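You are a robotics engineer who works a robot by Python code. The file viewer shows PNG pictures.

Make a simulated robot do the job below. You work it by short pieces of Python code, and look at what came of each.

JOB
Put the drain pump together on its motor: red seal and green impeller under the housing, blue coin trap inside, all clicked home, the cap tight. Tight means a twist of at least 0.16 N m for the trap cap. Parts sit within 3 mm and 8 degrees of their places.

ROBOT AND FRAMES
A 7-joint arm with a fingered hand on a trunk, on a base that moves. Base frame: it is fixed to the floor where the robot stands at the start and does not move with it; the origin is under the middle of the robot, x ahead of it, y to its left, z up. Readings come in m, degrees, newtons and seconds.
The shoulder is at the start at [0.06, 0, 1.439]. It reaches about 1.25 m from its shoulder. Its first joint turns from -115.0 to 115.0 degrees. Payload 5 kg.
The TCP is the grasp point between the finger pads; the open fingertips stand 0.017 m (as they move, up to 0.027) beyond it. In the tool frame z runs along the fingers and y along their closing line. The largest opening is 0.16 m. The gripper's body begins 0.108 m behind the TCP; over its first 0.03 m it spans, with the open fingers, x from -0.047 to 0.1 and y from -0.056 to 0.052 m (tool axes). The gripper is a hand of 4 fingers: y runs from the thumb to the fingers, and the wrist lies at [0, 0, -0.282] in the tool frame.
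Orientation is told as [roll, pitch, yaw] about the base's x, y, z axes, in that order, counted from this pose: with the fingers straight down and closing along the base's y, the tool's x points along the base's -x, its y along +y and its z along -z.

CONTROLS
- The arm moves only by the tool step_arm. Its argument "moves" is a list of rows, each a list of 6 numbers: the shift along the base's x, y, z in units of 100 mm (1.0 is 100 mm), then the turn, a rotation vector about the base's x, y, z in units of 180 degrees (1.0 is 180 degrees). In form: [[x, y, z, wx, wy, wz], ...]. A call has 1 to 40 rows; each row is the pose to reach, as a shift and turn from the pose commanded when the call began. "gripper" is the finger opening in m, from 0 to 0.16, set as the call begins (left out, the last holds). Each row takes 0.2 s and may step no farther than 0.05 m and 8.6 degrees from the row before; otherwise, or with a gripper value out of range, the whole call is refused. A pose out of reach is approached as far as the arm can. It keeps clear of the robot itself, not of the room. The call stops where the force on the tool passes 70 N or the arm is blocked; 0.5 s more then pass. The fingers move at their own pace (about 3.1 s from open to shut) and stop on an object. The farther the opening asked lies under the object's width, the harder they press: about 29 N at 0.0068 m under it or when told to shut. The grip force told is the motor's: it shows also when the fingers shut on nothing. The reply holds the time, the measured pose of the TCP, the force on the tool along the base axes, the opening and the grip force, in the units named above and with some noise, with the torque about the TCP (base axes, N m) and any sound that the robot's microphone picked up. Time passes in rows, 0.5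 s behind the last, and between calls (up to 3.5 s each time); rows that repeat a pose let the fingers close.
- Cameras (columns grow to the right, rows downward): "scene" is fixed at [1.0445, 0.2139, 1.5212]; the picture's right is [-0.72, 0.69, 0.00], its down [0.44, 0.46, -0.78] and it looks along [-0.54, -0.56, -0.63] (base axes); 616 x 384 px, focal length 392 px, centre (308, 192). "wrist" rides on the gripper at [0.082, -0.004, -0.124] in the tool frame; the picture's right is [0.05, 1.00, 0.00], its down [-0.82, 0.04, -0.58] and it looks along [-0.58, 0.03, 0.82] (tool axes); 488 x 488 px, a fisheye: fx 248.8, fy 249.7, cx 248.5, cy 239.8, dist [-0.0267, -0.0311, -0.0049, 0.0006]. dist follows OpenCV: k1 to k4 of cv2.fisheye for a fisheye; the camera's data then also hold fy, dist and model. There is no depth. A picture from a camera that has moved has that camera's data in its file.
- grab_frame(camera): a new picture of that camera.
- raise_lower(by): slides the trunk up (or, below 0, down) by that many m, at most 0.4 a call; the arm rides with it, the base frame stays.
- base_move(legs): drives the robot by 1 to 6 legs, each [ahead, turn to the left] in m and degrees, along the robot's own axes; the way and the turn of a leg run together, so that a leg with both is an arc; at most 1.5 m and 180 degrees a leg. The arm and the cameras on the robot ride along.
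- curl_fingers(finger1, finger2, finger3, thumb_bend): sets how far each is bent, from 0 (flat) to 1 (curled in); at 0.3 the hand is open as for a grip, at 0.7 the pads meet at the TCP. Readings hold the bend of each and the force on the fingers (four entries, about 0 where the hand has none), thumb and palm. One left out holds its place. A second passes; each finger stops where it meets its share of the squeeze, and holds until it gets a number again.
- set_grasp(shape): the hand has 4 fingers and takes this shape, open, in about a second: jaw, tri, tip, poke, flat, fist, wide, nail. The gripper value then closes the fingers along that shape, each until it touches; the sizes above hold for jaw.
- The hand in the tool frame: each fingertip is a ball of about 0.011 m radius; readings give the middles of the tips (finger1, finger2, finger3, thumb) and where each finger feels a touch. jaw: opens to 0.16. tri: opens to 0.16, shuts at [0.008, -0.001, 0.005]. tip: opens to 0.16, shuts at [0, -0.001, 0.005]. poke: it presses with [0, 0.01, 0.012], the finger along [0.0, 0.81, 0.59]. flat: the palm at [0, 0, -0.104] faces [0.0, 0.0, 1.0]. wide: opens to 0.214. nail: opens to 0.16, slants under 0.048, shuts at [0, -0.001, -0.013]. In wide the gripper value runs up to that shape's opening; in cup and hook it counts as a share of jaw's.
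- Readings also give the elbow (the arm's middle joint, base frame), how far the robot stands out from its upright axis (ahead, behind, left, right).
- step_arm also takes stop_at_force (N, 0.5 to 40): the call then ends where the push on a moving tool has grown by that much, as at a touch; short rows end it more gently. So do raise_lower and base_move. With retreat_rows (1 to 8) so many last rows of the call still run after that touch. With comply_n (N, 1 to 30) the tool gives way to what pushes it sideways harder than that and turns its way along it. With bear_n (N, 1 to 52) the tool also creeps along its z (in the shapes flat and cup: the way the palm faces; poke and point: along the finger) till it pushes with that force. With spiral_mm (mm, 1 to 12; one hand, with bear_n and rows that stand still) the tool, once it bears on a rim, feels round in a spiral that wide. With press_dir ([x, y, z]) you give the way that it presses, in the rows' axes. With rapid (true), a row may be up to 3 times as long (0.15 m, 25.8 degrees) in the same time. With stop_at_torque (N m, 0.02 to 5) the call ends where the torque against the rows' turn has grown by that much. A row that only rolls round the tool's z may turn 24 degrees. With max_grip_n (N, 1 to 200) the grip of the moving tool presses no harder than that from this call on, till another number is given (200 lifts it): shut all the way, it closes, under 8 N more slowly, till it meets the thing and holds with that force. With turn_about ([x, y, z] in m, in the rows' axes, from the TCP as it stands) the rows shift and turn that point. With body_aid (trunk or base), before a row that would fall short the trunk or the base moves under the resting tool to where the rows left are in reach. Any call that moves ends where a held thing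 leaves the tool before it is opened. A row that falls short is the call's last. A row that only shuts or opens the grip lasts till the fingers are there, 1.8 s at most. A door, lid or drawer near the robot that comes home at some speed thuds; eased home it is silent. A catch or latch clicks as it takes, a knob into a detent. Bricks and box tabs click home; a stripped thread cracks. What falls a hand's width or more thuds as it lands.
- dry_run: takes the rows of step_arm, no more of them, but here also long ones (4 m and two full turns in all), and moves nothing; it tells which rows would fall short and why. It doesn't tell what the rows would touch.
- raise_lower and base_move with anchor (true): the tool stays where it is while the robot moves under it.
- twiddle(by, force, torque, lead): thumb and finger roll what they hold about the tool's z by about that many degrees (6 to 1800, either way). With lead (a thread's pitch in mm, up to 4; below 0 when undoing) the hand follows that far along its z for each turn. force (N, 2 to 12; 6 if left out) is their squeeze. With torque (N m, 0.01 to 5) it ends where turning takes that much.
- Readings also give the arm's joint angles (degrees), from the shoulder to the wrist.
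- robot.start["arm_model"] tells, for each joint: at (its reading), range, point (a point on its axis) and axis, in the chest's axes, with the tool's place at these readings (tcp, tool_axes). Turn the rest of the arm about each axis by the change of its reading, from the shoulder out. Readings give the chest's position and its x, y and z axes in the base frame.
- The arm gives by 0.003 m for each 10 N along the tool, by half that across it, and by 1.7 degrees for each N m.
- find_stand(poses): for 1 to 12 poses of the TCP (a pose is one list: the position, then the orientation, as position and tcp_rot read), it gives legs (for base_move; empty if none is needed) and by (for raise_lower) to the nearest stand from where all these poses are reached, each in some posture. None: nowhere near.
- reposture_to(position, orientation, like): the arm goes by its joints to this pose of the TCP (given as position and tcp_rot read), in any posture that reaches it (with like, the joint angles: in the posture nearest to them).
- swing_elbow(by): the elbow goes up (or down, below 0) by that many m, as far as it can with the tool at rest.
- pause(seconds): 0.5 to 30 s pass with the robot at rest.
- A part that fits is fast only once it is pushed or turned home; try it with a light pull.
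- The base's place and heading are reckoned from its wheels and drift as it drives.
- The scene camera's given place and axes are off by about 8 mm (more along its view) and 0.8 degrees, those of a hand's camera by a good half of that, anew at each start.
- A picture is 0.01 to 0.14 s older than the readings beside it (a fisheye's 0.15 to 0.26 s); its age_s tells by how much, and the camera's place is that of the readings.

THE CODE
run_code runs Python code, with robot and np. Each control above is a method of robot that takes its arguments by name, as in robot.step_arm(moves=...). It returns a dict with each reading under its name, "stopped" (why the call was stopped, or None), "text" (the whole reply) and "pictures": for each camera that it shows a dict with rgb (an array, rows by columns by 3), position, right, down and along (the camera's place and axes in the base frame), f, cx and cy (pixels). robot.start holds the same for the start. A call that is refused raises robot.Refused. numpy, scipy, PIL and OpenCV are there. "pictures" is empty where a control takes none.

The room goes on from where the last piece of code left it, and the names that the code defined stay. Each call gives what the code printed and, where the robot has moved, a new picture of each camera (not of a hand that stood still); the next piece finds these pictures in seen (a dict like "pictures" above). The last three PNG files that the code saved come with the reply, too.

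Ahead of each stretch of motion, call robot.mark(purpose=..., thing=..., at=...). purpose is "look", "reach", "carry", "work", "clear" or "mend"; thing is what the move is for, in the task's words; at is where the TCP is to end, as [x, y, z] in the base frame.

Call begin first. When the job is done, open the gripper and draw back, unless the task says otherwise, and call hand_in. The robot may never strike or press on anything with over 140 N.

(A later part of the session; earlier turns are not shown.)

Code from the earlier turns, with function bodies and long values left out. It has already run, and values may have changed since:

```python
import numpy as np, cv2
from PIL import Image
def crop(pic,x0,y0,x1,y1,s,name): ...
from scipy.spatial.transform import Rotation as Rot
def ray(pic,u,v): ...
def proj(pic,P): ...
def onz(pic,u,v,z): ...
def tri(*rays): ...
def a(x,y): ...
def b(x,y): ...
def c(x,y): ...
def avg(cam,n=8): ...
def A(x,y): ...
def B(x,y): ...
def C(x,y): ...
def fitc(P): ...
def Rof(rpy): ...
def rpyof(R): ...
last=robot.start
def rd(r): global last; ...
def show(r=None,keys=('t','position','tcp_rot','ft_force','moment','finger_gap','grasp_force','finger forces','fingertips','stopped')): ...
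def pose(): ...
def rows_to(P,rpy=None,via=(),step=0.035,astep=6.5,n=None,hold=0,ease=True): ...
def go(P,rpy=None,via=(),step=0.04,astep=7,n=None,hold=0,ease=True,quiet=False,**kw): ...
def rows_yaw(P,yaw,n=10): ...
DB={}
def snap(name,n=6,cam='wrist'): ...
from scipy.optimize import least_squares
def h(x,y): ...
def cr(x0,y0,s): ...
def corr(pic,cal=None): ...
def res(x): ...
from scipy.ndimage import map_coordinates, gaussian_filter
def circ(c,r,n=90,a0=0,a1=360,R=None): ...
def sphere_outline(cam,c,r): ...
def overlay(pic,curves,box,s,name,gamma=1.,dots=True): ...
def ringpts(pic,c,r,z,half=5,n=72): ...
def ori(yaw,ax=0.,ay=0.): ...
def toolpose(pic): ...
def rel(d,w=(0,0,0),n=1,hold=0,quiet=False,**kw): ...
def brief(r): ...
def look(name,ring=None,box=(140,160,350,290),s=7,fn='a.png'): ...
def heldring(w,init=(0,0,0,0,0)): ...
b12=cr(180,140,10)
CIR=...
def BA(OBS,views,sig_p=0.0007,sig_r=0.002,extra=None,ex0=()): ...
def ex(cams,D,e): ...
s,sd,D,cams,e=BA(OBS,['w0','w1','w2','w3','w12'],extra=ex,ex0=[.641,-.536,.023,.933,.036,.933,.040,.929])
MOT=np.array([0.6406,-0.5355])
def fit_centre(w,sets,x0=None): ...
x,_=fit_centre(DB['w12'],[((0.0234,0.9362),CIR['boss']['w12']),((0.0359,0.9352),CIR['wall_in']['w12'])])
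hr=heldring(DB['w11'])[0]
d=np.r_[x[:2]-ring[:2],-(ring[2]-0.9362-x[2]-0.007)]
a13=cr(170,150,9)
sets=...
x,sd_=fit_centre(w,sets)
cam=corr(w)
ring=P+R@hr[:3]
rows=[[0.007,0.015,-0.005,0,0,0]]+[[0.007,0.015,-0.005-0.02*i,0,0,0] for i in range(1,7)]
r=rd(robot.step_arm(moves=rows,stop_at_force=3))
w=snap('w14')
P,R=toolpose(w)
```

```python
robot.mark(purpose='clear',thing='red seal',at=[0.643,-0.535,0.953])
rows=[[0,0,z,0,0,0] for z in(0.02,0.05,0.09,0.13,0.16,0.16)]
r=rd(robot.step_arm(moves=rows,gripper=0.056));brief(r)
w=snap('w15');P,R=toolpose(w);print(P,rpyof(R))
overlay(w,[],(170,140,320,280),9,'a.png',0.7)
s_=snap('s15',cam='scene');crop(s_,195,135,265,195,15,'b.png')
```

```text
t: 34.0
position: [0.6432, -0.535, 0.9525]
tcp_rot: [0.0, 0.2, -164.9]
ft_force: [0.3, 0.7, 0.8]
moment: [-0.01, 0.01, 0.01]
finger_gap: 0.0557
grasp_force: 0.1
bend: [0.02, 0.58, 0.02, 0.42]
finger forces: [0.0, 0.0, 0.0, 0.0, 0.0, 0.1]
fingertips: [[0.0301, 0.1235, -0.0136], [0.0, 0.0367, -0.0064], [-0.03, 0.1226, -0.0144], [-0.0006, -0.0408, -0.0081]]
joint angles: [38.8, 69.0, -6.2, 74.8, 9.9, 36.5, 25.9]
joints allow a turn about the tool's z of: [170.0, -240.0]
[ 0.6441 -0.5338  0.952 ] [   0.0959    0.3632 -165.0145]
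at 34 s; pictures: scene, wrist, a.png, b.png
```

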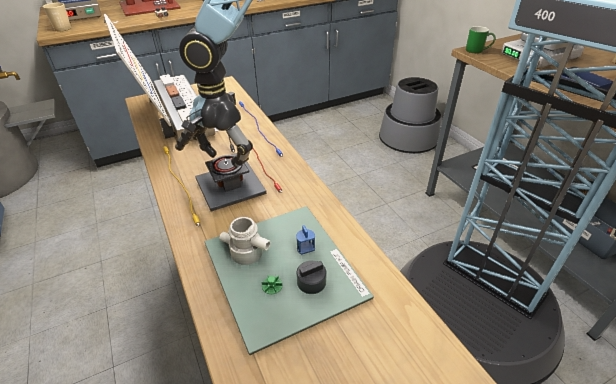

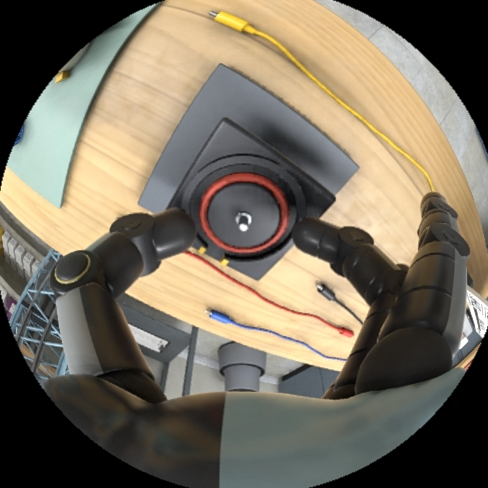

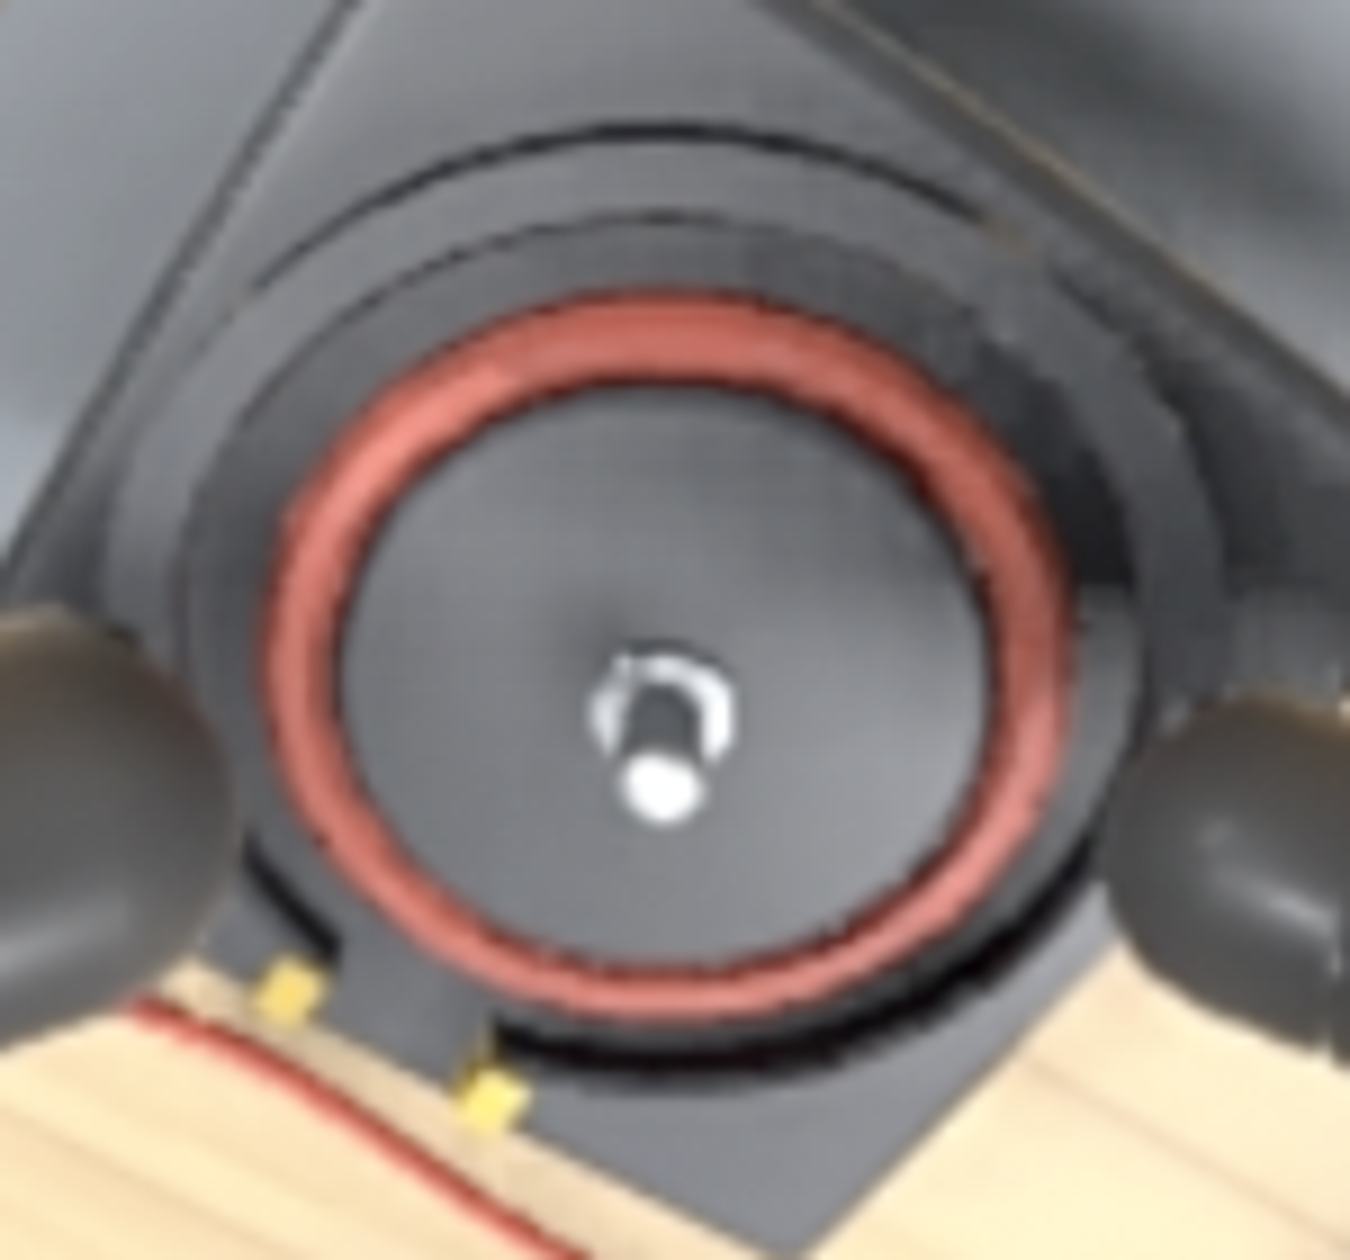

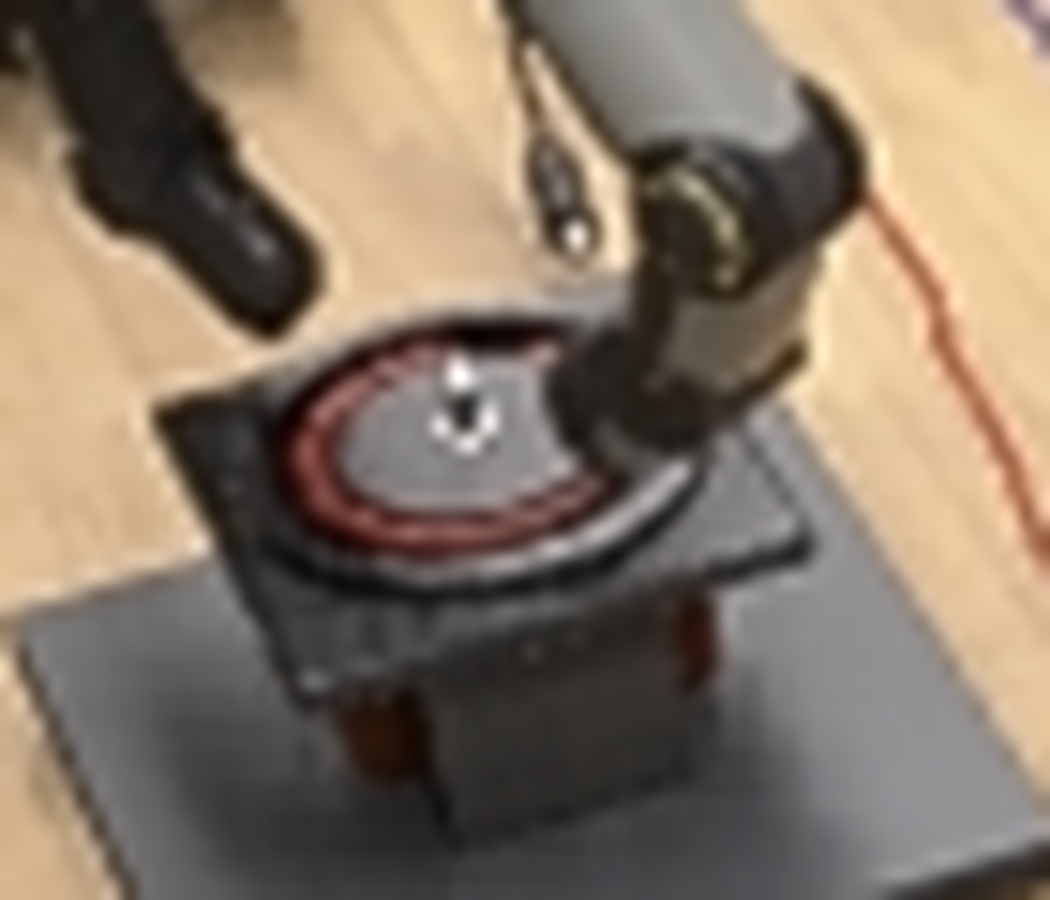

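```python
a15=cr(170,140,9);w=DB['w15']
sets=[((0.0359,0.9352),[a15(*q) for q in[(660,215),(440,256),(300,350),(200,490),(180,600),(860,250),(1135,580),(1140,700),(660,1088),(850,1058),(1000,975)]]),
      ((0.0406,0.9352),[a15(*q) for q in[(660,142),(420,188),(270,290),(880,178),(1180,430),(1222,570),(105,560)]])]
x,sd_=fit_centre(w,sets);print(x,sd_)
cam=corr(w);q=ringpts(w,x[:2],0.027,0.933+x[2],half=8)
for z in(0.931,0.933,0.935,0.937):print(len(q),z,[fitc([onz(cam,*uv,z+x[2]) for uv in q[:,j]]) for j in (0,2)])
P,R=toolpose(w);print('motor centre rel tcp',x[:2]-P[:2],' -> reading frame',x[:2]-P[:2]+np.array(last['position'][:2]))
robot.mark(purpose='work',thing='red seal',at=[0.642,-0.535,0.951])
rel((0,0,0.018),n=2,quiet=True)
r=rd(robot.set_grasp(shape='tip'));brief(r)
```

```text
[ 0.6428 -0.5326  0.0041] 1.724653166362917
72 0.931 [(array([ 0.6409, -0.5335]), np.float64(0.027636918041908494), np.float64(0.0002584841130839552)), (array([ 0.641 , -0.5335]), np.float64(0.03001024969249385), np.float64(0.0003039603026760812))]
72 0.933 [(array([ 0.642 , -0.5332]), np.float64(0.027250528610277918), np.float64(0.0002548702683929374)), (array([ 0.6421, -0.5331]), np.float64(0.02959067891024169), np.float64(0.0002997106591950982))]
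72 0.935 [(array([ 0.643 , -0.5329]), np.float64(0.026864139178629665), np.float64(0.0002512564237019193)), (array([ 0.6432, -0.5328]), np.float64(0.029171108127982487), np.float64(0.00029546101571410695))]
72 0.937 [(array([ 0.6441, -0.5326]), np.float64(0.02647774974698813), np.float64(0.0002476425790109069)), (array([ 0.6443, -0.5325]), np.float64(0.02875153734574104), np.float64(0.00029121137223312896))]
motor centre rel tcp [-0.0013  0.0011]  -> reading frame [ 0.6419 -0.5339]
t: 35.7
position: [0.6433, -0.5333, 0.9706]
tcp_rot: [0.1, 0.2, -164.9]
ft_force: [0.0, 0.1, 0.5]
moment: [-0.03, 0.01, 0.02]
finger_gap: 0.1596
grasp_force: 0.0
bend: [0.02, 0.3, 0.01, 0.33]
finger forces: [0.0, 0.0, 0.0, 0.1, 0.0, 0.0]
fingertips: [[0.0301, 0.1235, -0.0136], [-0.0004, 0.0899, 0.007], [-0.0299, 0.1243, -0.0151], [0.0002, -0.0885, 0.0047]]
joint angles: [38.6, 67.3, -6.4, 75.8, 9.9, 37.2, 25.9]
at 36 s; pictures: scene, wrist
```

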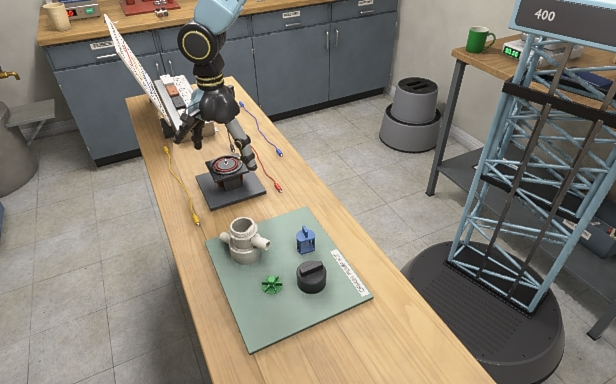

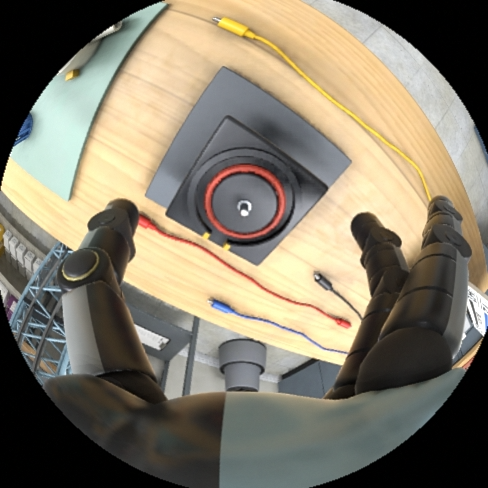

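```python
rel((-0.001,-0.0002,-0.009),n=11,hold=1,gripper=0.037,max_grip_n=200)
w=snap('w16');P,R=toolpose(w);tips=P+w['tips']@R.T
overlay(w,[sphere_outline(corr(w),t,0.011) for t in tips[[1,3]]],(160,140,330,280),8,'a.png',0.7)
```

```text
t: 40.7
position: [0.6414, -0.5347, 0.9609]
tcp_rot: [0.1, 0.2, -164.9]
ft_force: [-0.2, 0.2, 0.2]
moment: [-0.03, 0.01, 0.01]
finger_gap: 0.0383
grasp_force: 0.1
bend: [0.02, 0.61, 0.02, 0.61]
finger forces: [0.1, 0.1, 0.1, 0.0, 0.0, 0.0]
fingertips: [[0.0295, 0.1238, -0.0148], [0.0003, 0.0288, 0.0056], [-0.0299, 0.1243, -0.0151], [0.0002, -0.0306, 0.0043]]
joint angles: [38.8, 68.1, -6.3, 75.3, 10.0, 36.9, 25.8]
joints allow a turn about the tool's z of: [170.0, -240.0]
at 41 s; pictures: scene, wrist, a.png
```

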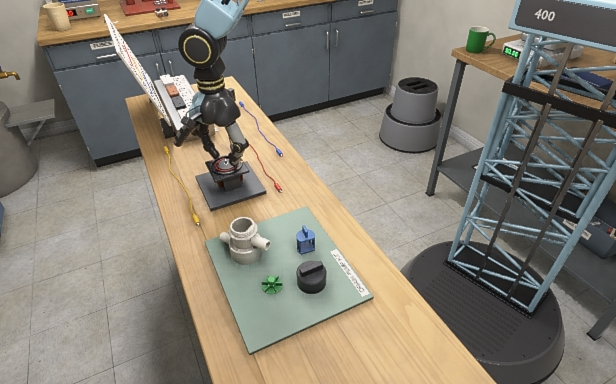

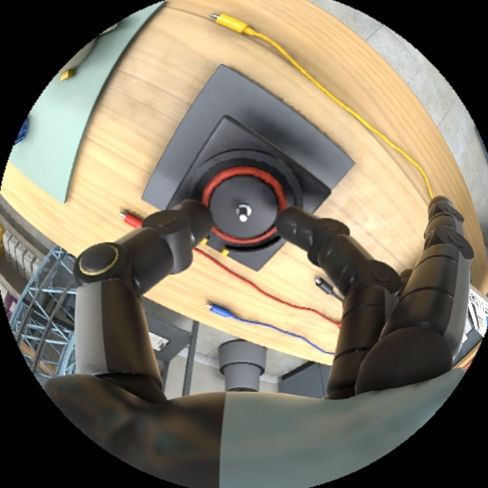

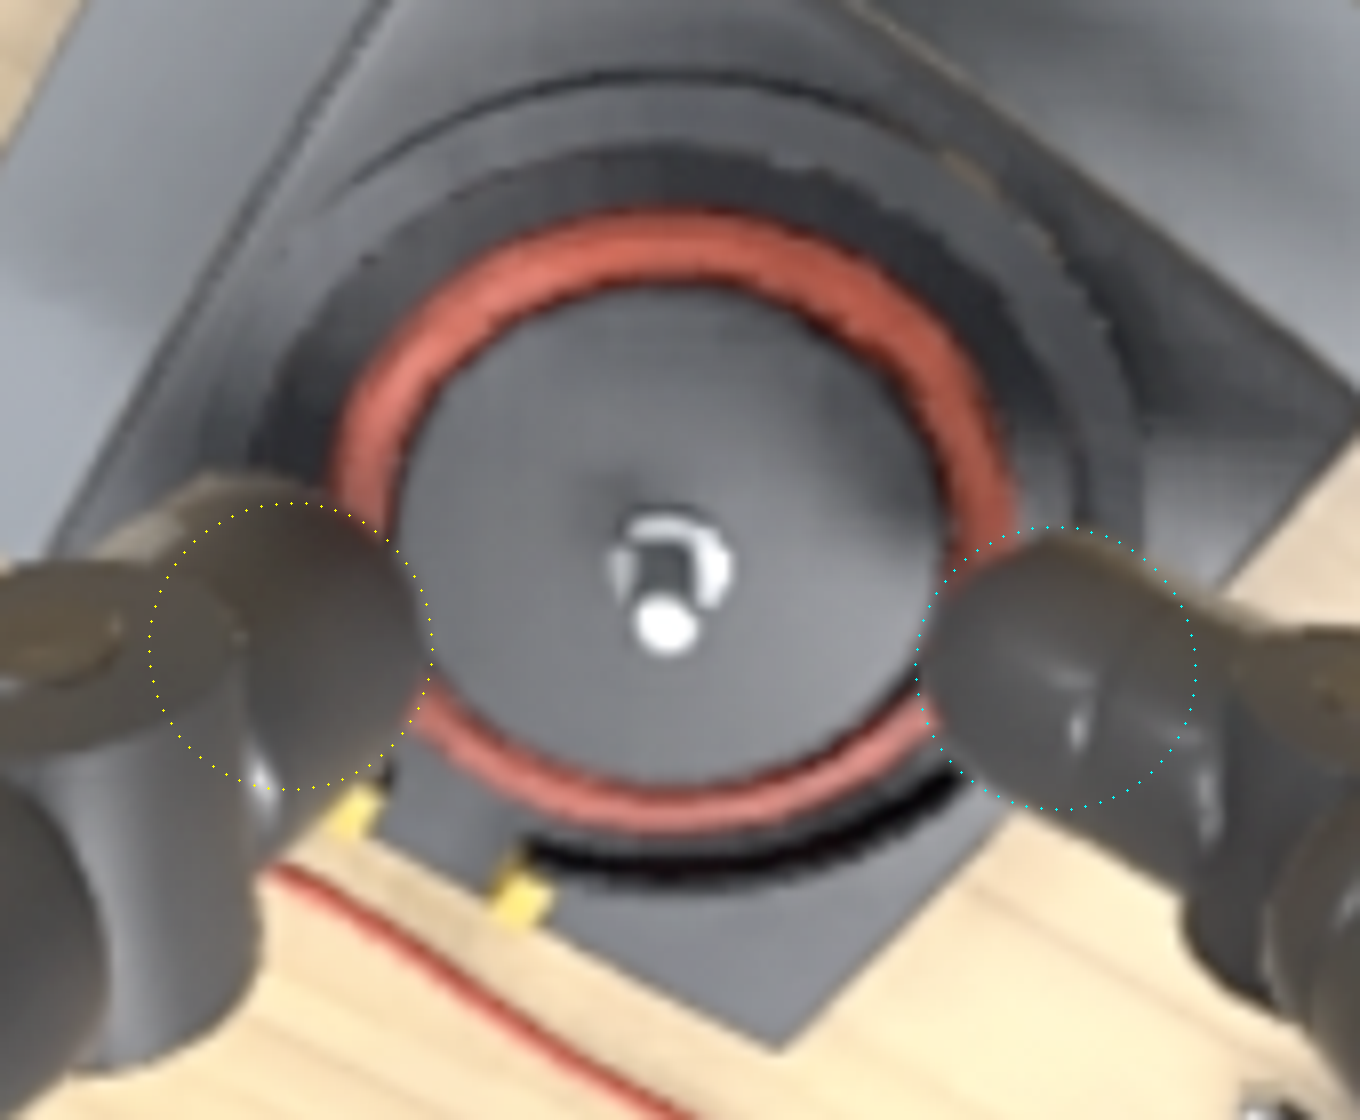

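```python
rel((0,0,-0.020),n=10,stop_at_force=18)
w=snap('w17');P,R=toolpose(w);tips=P+w['tips']@R.T
overlay(w,[sphere_outline(corr(w),t,0.011) for t in tips[[1,3]]],(160,140,330,280),8,'a.png',0.7)
```

```text
t: 43.3
position: [0.6436, -0.537, 0.9518]
tcp_rot: [1.2, 0.4, -165.0]
ft_force: [0.2, 0.3, 3.0]
moment: [-0.03, -0.04, 0.01]
finger_gap: 0.0344
grasp_force: 0.1
bend: [0.02, 0.61, 0.02, 0.61]
finger forces: [0.0, 2.2, 0.0, 0.0, 0.6, 0.1]
fingertips: [[0.0295, 0.1238, -0.0148], [-0.0003, 0.0289, 0.0061], [-0.0299, 0.1243, -0.0151], [0.0002, -0.0306, 0.0043]]
touch: [-, [0.0059, 0.0296, 0.0162], -, [0.0003, -0.0312, 0.0175]]
joint angles: [38.5, 68.8, -6.6, 75.2, 10.0, 35.3, 26.0]
joints allow a turn about the tool's z of: [170.0, -240.0]
stopped in row 10: the force on the tool changed by as much as was asked; the commanded pose now lies on the row's line, as far along as the tool got
STOP: stopped in row 10: the force on the tool changed by as much as was asked; the commanded pose now lies on the row's line, as far along as the tool got
at 43 s; pictures: scene, wrist, a.png
```

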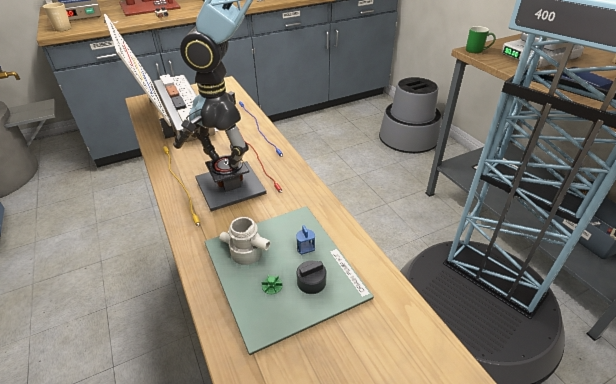

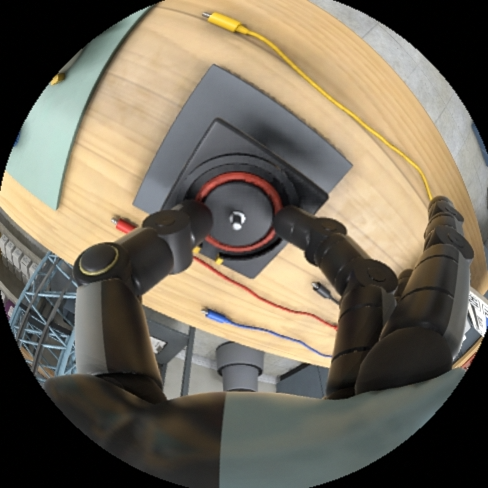

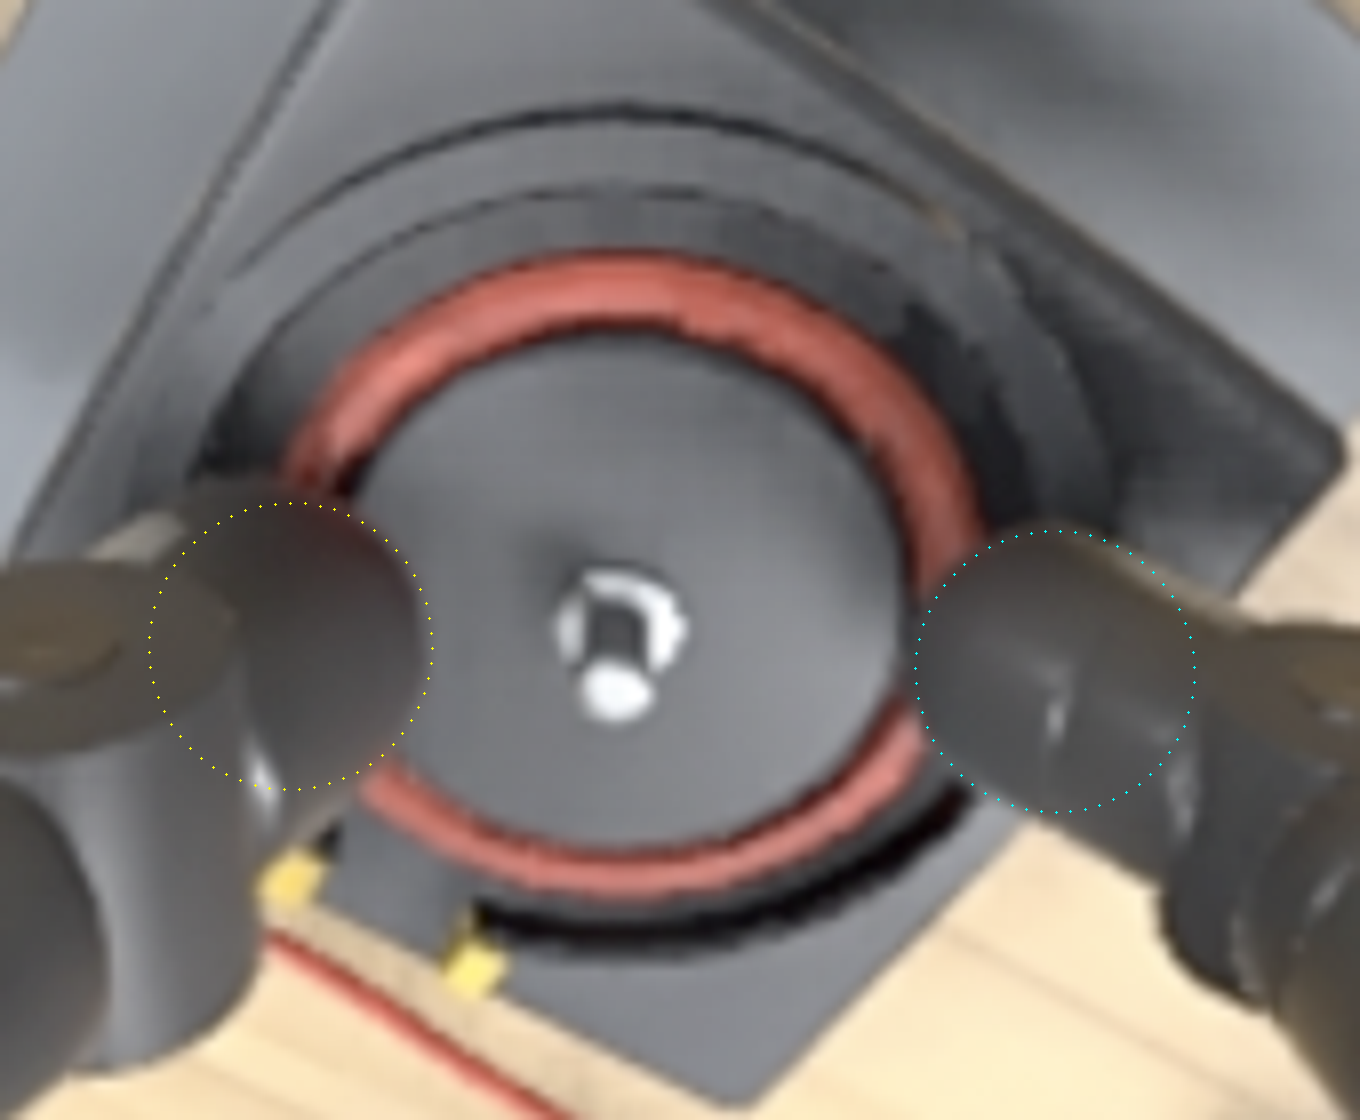

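```python
def campose_from_reading(w):
    o=dict(w);P,R=toolpose(w);o['position']=w['position']+(w['tcp']-P);return o
def edgefit(w,c0,curves,free=(0,1,2),iters=3,half=2.5,verbose=False):
    """curves: list of (r,z,a0,a1,kind,chan); kind 'dark' ridge, '+' brighter outward, '-' darker outward"""
    cam=corr(w);im=w['rgb'].astype(float)
    ch={'g':im.mean(2),'red':im[...,0]-0.5*(im[...,1]+im[...,2]),'green':im[...,1]-0.5*(im[...,0]+im[...,2]),'blue':im[...,2]-0.5*(im[...,0]+im[...,1])}
    x=np.array(c0,float)
    for it in range(iters):
        obs=[]
        for (r,z,a0,a1,kind,cn) in curves:
            n=max(4,int(abs(a1-a0)/4));L=circ((0,0,z),r,n,a0,a1);L2=circ((0,0,z),r+0.0005,n,a0,a1);T=circ((0,0,z),r,n,a0+1,a1+1)
            for l,l2,tt in zip(L,L2,T):
                uv,uo,ut=proj(cam,np.array([l,l2,tt])+x)
                tn=ut-uv;nn=np.array([tn[1],-tn[0]]);nn/=np.linalg.norm(nn)
                if nn@(uo-uv)<0:nn=-nn
                t=np.linspace(-half-1,half+1,71);g=map_coordinates(ch[cn],[uv[1]+t*nn[1],uv[0]+t*nn[0]],order=3,mode='nearest') if False else map_coordinates(ch[cn],[uv[1]+t*nn[1],uv[0]+t*nn[0]],order=1)
                from scipy.ndimage import gaussian_filter1d as gf
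                sg=0.5/(t[1]-t[0])
                sc={'dark':gf(g,sg,order=2),'+':gf(g,sg,order=1),'-':-gf(g,sg,order=1)}[kind]
                m=np.abs(t)<=half;i=np.argmax(np.where(m,sc,-1e9))
                if abs(t[i])>half-0.15: continue
                obs.append((l,uv+t[i]*nn,nn))
        Ls=np.array([o[0] for o in obs]);U=np.array([o[1] for o in obs]);N=np.array([o[2] for o in obs])
        def f(y):
            xx=x.copy();xx[list(free)]=y;return ((proj(cam,Ls+xx)-U)*N).sum(1)
        s_=least_squares(f,x[list(free)],x_scale=.001,loss='cauchy',f_scale=.4);x[list(free)]=s_.x
    return x,np.median(np.abs(s_.fun)),len(obs)
for k,c0 in(('w15',(0.6428,-0.5326,0.003)),('w16',None),('w17',None)):
    w=DB[k];cam=corr(w);P,R=toolpose(w)
    if c0 is None:
        uv=cr(160,140,8)(*{'w16':(666,626),'w17':(617,692)}[k]);c0=(*onz(cam,*uv,0.9489+0.002)[:2],0.002)
    wall=edgefit(w,c0,[(0.0359,0.9352,-40,70,'dark','g'),(0.0359,0.9352,185,245,'+','g'),(0.0406,0.9352,-25,55,'-','g')])
    ring=edgefit(w,wall[0],[(0.0295,0.933,-50,80,'-','red'),(0.0295,0.933,145,245,'-','red')])
    ring2=edgefit(w,wall[0],[(0.0295,0.933,-50,80,'-','red'),(0.0295,0.933,145,245,'-','red')],free=(2,))
    print(k,wall,ring,ring2,'motor in tool',R.T@(wall[0]+[0,0,0.9352]-P))
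w=DB['w17'];x=wall[0]
overlay(w,[circ(x+[0,0,0.9352],0.0359),circ(x+[0,0,0.9352],0.0406),circ(x+[0,0,0.933],0.0295),circ(x+[0,0,0.9362],0.0234)],(160,140,330,280),8,'a.png',0.7)
```

```text
w15 (array([ 0.6427, -0.5327,  0.0051]), np.float64(0.2848070872209505), 62) (array([ 0.6432, -0.5328,  0.0057]), np.float64(0.12110568701392302), 57) (array([ 0.6427, -0.5327,  0.0051]), np.float64(0.3000216419314188), 57) motor in tool [-0.0011 -0.0014  0.0117]
w16 (array([ 0.6411, -0.5328,  0.0046]), np.float64(0.33429176882001355), 60) (array([ 0.6414, -0.5328,  0.0055]), np.float64(0.1109863604844059), 57) (array([ 0.6411, -0.5328,  0.0049]), np.float64(0.2059973459057857), 57) motor in tool [-0.0004 -0.0015  0.0222]
w17 (array([ 0.6409, -0.5319,  0.0049]), np.float64(0.28359350895439317), 62) (array([ 0.6416, -0.532 ,  0.006 ]), np.float64(0.11599874209030937), 57) (array([ 0.6409, -0.5319,  0.005 ]), np.float64(0.4027979538126547), 57) motor in tool [-0.0013 -0.0056  0.0133]
at 43 s; pictures: a.png
```

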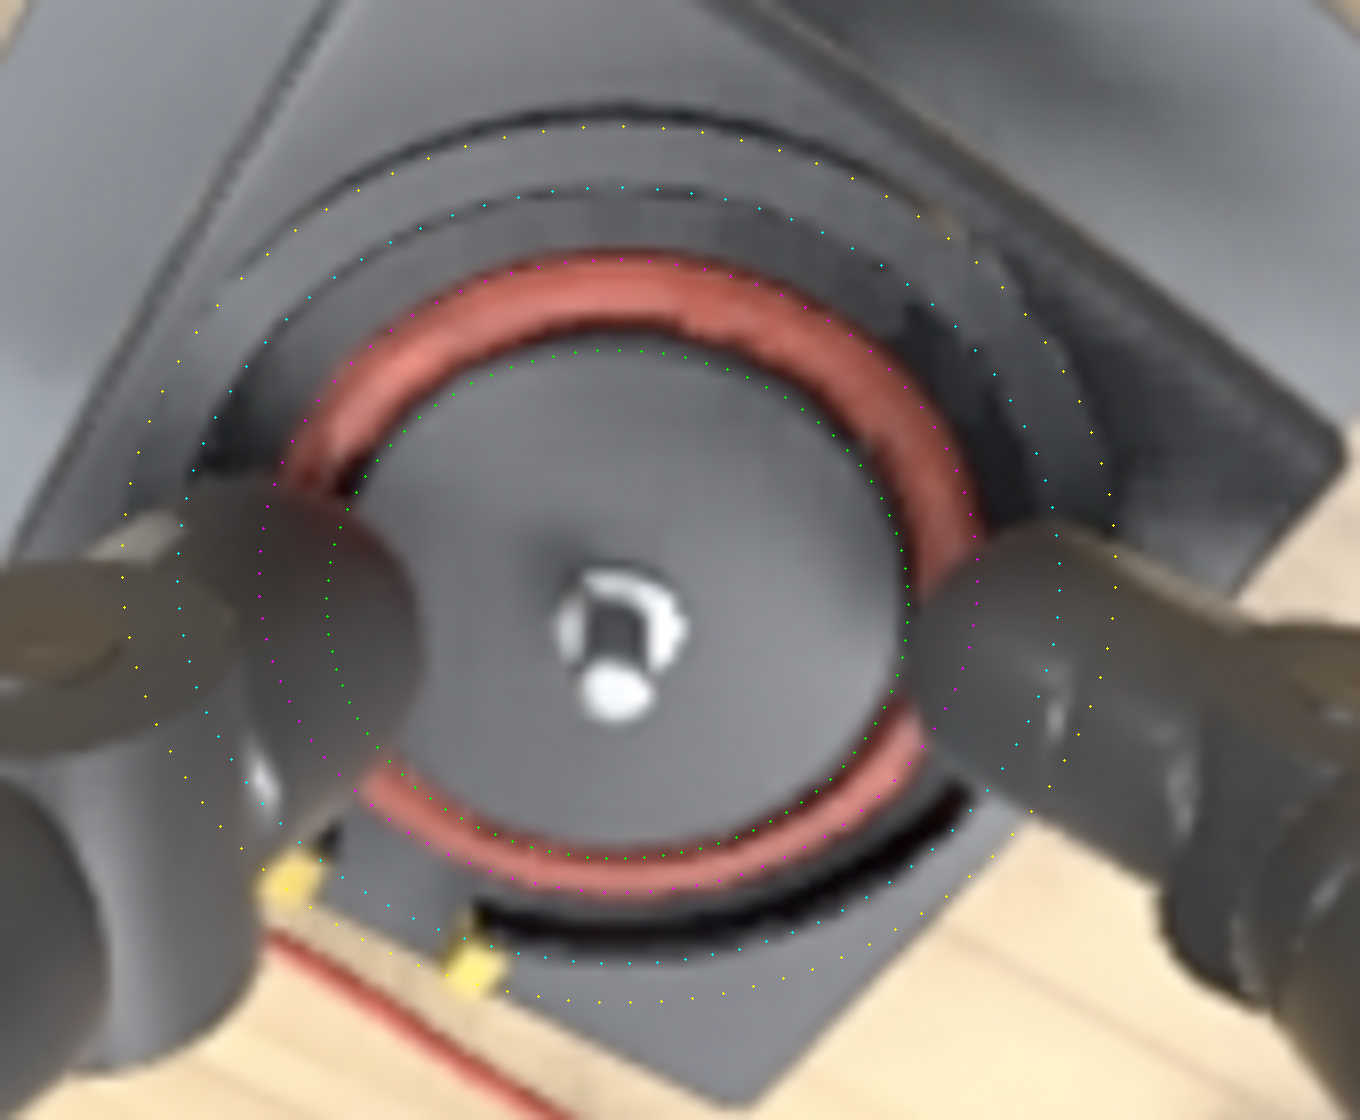

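```python
robot.mark(purpose='work',thing='red seal',at=[0.6415,-0.5335,0.951])
p0,Rc=pose();wv=Rot.from_matrix(Rof((0,0,195))@Rc.T).as_rotvec(degrees=True)
d=Rc@np.array([-0.0008,-0.0048,0]);d[2]=0
rows=[[*(d*10*0.2+[0,0,0.035]),*(wv/180*0.3)],[*(d*10+[0,0,0.04]),*(wv/180)],[*(d*10+[0,0,0.035]),*(wv/180)],[*(d*10+[0,0,0.035]),*(wv/180)]]
r=rd(robot.step_arm(moves=[[float(v) for v in q] for q in rows],gripper=0.032));brief(r)
w=snap('w18');cam=corr(w);P,R=toolpose(w)
def motor_in(w,guess=None):
    P,R=toolpose(w)
    if guess is None: guess=np.r_[MOT+[0.001,0.002]+(P-w['tcp'])[:2],0.004]
    cv=[(0.0359,0.9352,-40,70,'dark','g'),(0.0359,0.9352,185,245,'+','g'),(0.0406,0.9352,-25,55,'-','g')]
    g=edgefit(w,guess,[(0.0295,0.933,-50,80,'-','red'),(0.0295,0.933,145,245,'-','red')],half=5)[0]
    wall=edgefit(w,g,cv)
    print(wall,'ring',g,'motor in tool',R.T@(wall[0]+[0,0,0.9352]-P));return wall[0]
x=motor_in(w)
overlay(w,[circ(x+[0,0,0.9352],0.0359),circ(x+[0,0,0.9352],0.0406),circ(x+[0,0,0.933],0.0295)],(160,140,330,280),8,'a.png',0.7)
```

```text
t: 44.3
position: [0.6407, -0.5313, 0.9546]
tcp_rot: [-0.4, 0.0, -165.0]
ft_force: [-0.3, 1.3, 0.1]
moment: [0.01, 0.05, 0.0]
finger_gap: 0.0328
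grasp_force: 0.0
bend: [0.01, 0.62, 0.0, 0.62]
finger forces: [0.0, 0.0, 0.0, 0.0, 0.1, 0.0]
fingertips: [[0.0299, 0.1254, -0.0148], [0.0002, 0.0262, 0.0052], [-0.0299, 0.1243, -0.0151], [0.0, -0.0294, 0.0027]]
joint angles: [38.8, 68.7, -6.3, 75.0, 10.1, 37.1, 25.8]
joints allow a turn about the tool's z of: [170.0, -240.0]
(array([ 0.6425, -0.5339,  0.0047]), np.float64(0.279126013296783), 62) ring [ 0.6426 -0.5332  0.0056] motor in tool [0.0001 0.0011 0.0165]
at 44 s; pictures: scene, wrist, a.png
```

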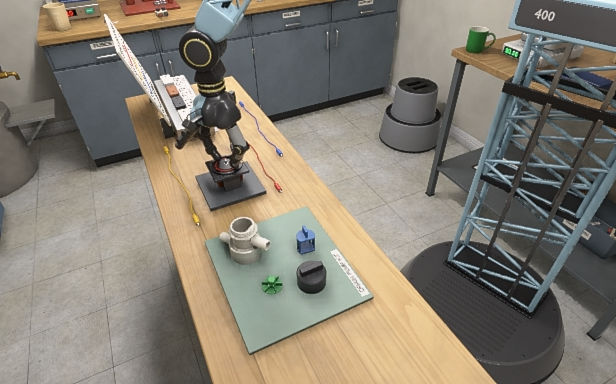

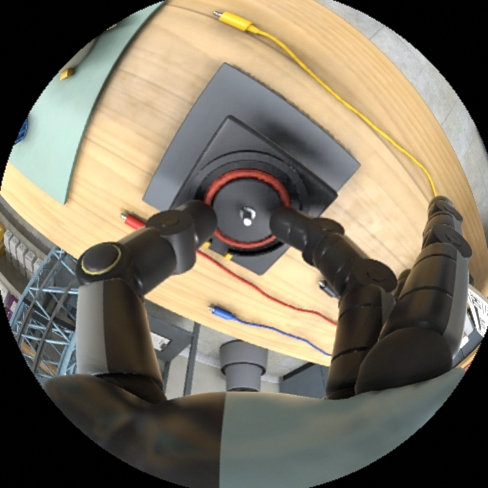

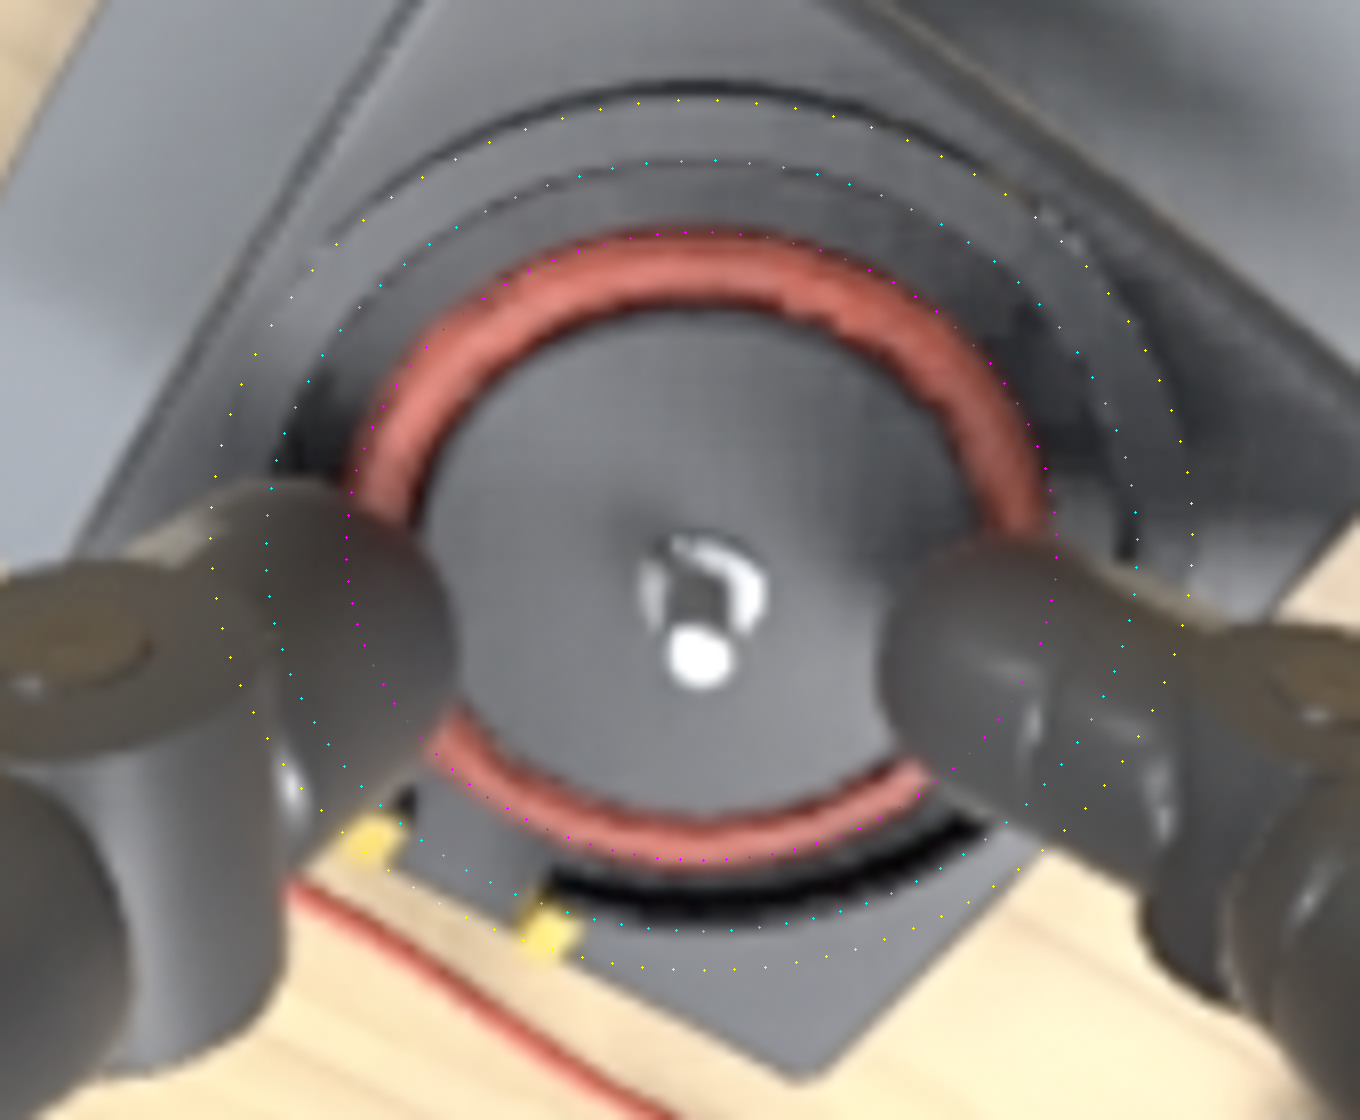

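```python
p0,Rc=pose();d=Rc@np.array([0,0.0014,0]);d[2]=-0.003
rel(d,n=1,hold=8,bear_n=22)
w=snap('w19');x=motor_in(w)
overlay(w,[circ(x+[0,0,0.9352],0.0359),circ(x+[0,0,0.9352],0.0406),circ(x+[0,0,0.933],0.0295)],(160,140,330,280),8,'a.png',0.7)
```

```text
t: 46.4
position: [0.6421, -0.5354, 0.9504]
tcp_rot: [0.1, 0.2, -165.0]
ft_force: [-2.6, 0.2, 20.3]
mean force: [-1.71, -1.03, 20.21]
moment: [-0.09, -0.01, -0.03]
finger_gap: 0.035
grasp_force: 4.7
bend: [0.1, 0.64, 0.1, 0.61]
finger forces: [0.1, 14.7, 0.0, 0.0, 9.9, 0.1]
fingertips: [[0.0303, 0.1156, -0.007], [0.0002, 0.0241, 0.0043], [-0.0304, 0.1154, -0.0056], [0.0, -0.0294, 0.0027]]
touch: [-, [0.0011, 0.0202, 0.0162], -, [-0.0009, -0.0301, 0.0169]]
joint angles: [38.8, 69.4, -6.4, 74.1, 10.1, 36.9, 25.8]
joints allow a turn about the tool's z of: [170.0, -240.0]
(array([ 0.6409, -0.5333,  0.0037]), np.float64(0.2156442872079989), 62) ring [ 0.6411 -0.5328  0.0047] motor in tool [-0.0004 -0.0032  0.012 ]
at 46 s; pictures: scene, wrist, a.png
```

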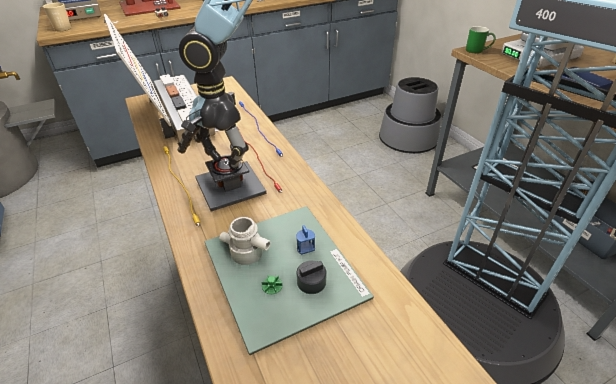

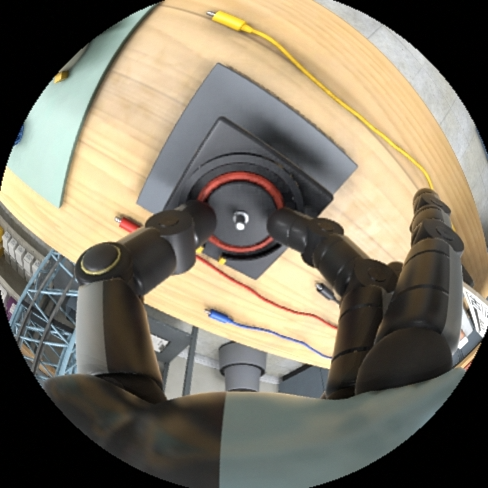

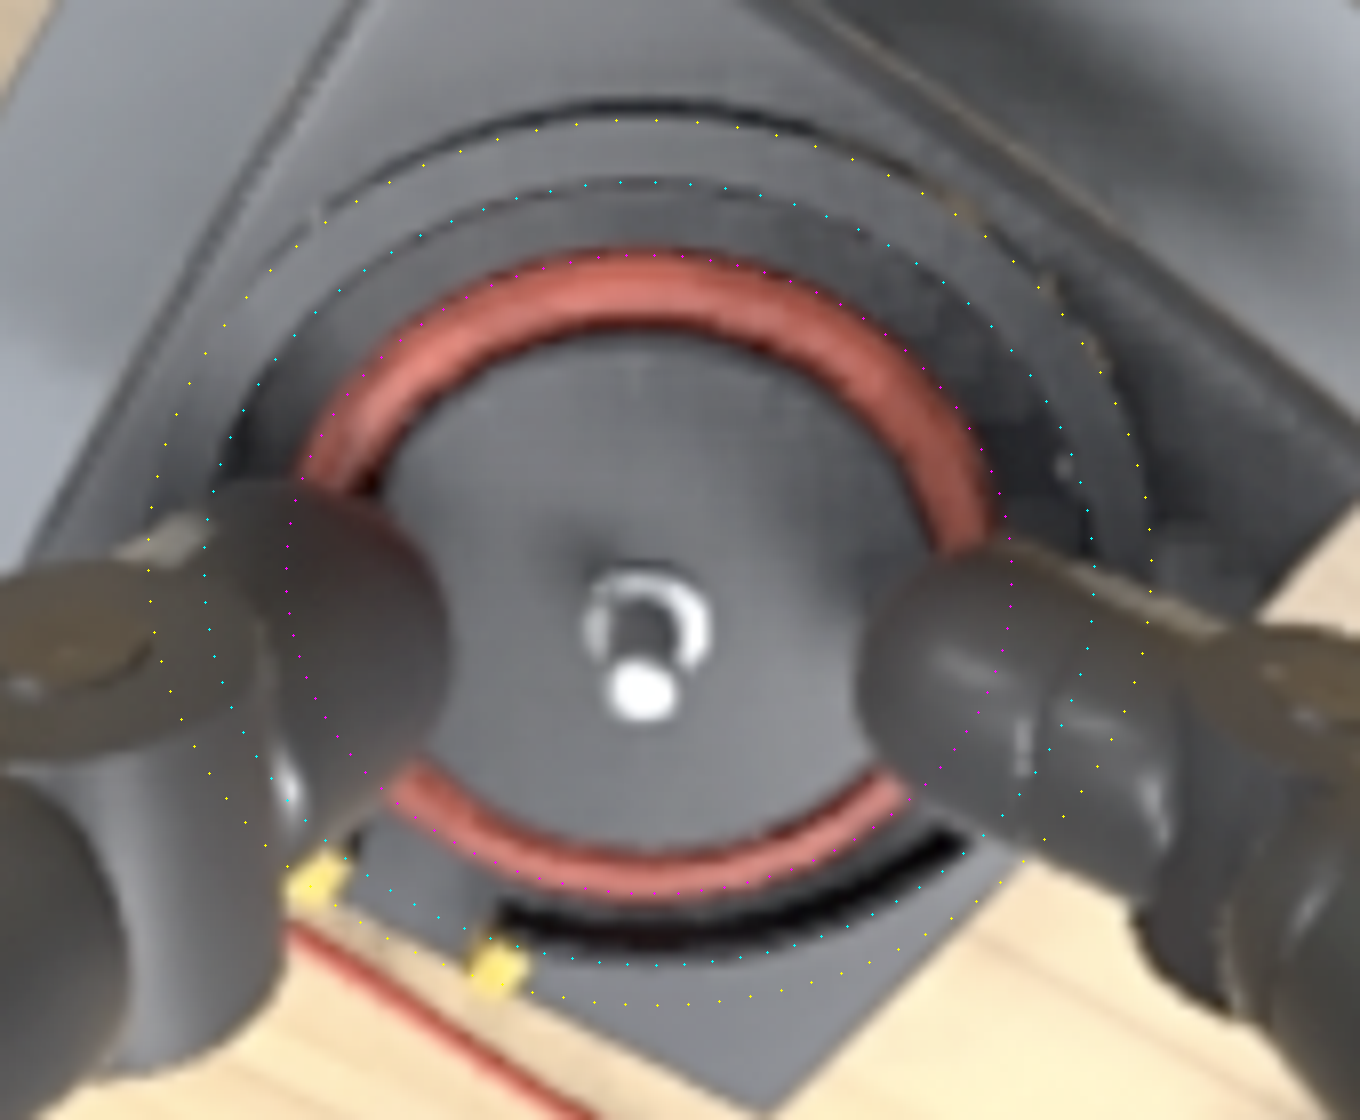

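```python
def ortho(w,c,z,half,res,cam=None):
    cam=cam or corr(w);n=int(2*half/res);g=(np.arange(n)-n/2+.5)*res
    X,Y=np.meshgrid(g,-g);P=np.stack([X.ravel()+c[0],Y.ravel()+c[1],np.full(X.size,z)],1)
    uv=proj(cam,P)
    return np.stack([map_coordinates(w['rgb'][...,k].astype(float),[uv[:,1],uv[:,0]],order=3,mode='nearest').reshape(n,n) for k in range(3)],2).clip(0,255)
acc=[]
for k,uv in {'w12':b12(633,736),'w13':a13(645,778),'w14':a13(656,833),'w15':a15(662,789),'w16':cr(160,140,8)(666,626),'w17':cr(160,140,8)(617,692),'w18':cr(160,140,8)(700,657),'w19':cr(160,140,8)(642,692)}.items():
    w=DB[k];cam=corr(w);P,R=toolpose(w);z=0.951
    c_=onz(cam,*uv,z);acc.append(ortho(w,c_,z,0.008,0.00004))
Image.fromarray(np.mean(acc,0).astype(np.uint8)).resize((800,800)).save('a.png')
row=[]
for k in('w2','w3','w4b','w5'):
    w=DB[k];row.append(ortho(w,(0.769,-0.2005),0.880,0.035,0.00014))
Image.fromarray(np.vstack([np.hstack(row[:2]),np.hstack(row[2:])]).astype(np.uint8)).save('b.png')
crop(DB['w7'],255,275,335,345,14,'c.png')
```

```text
at 46 s; pictures: a.png, b.png, c.png
```

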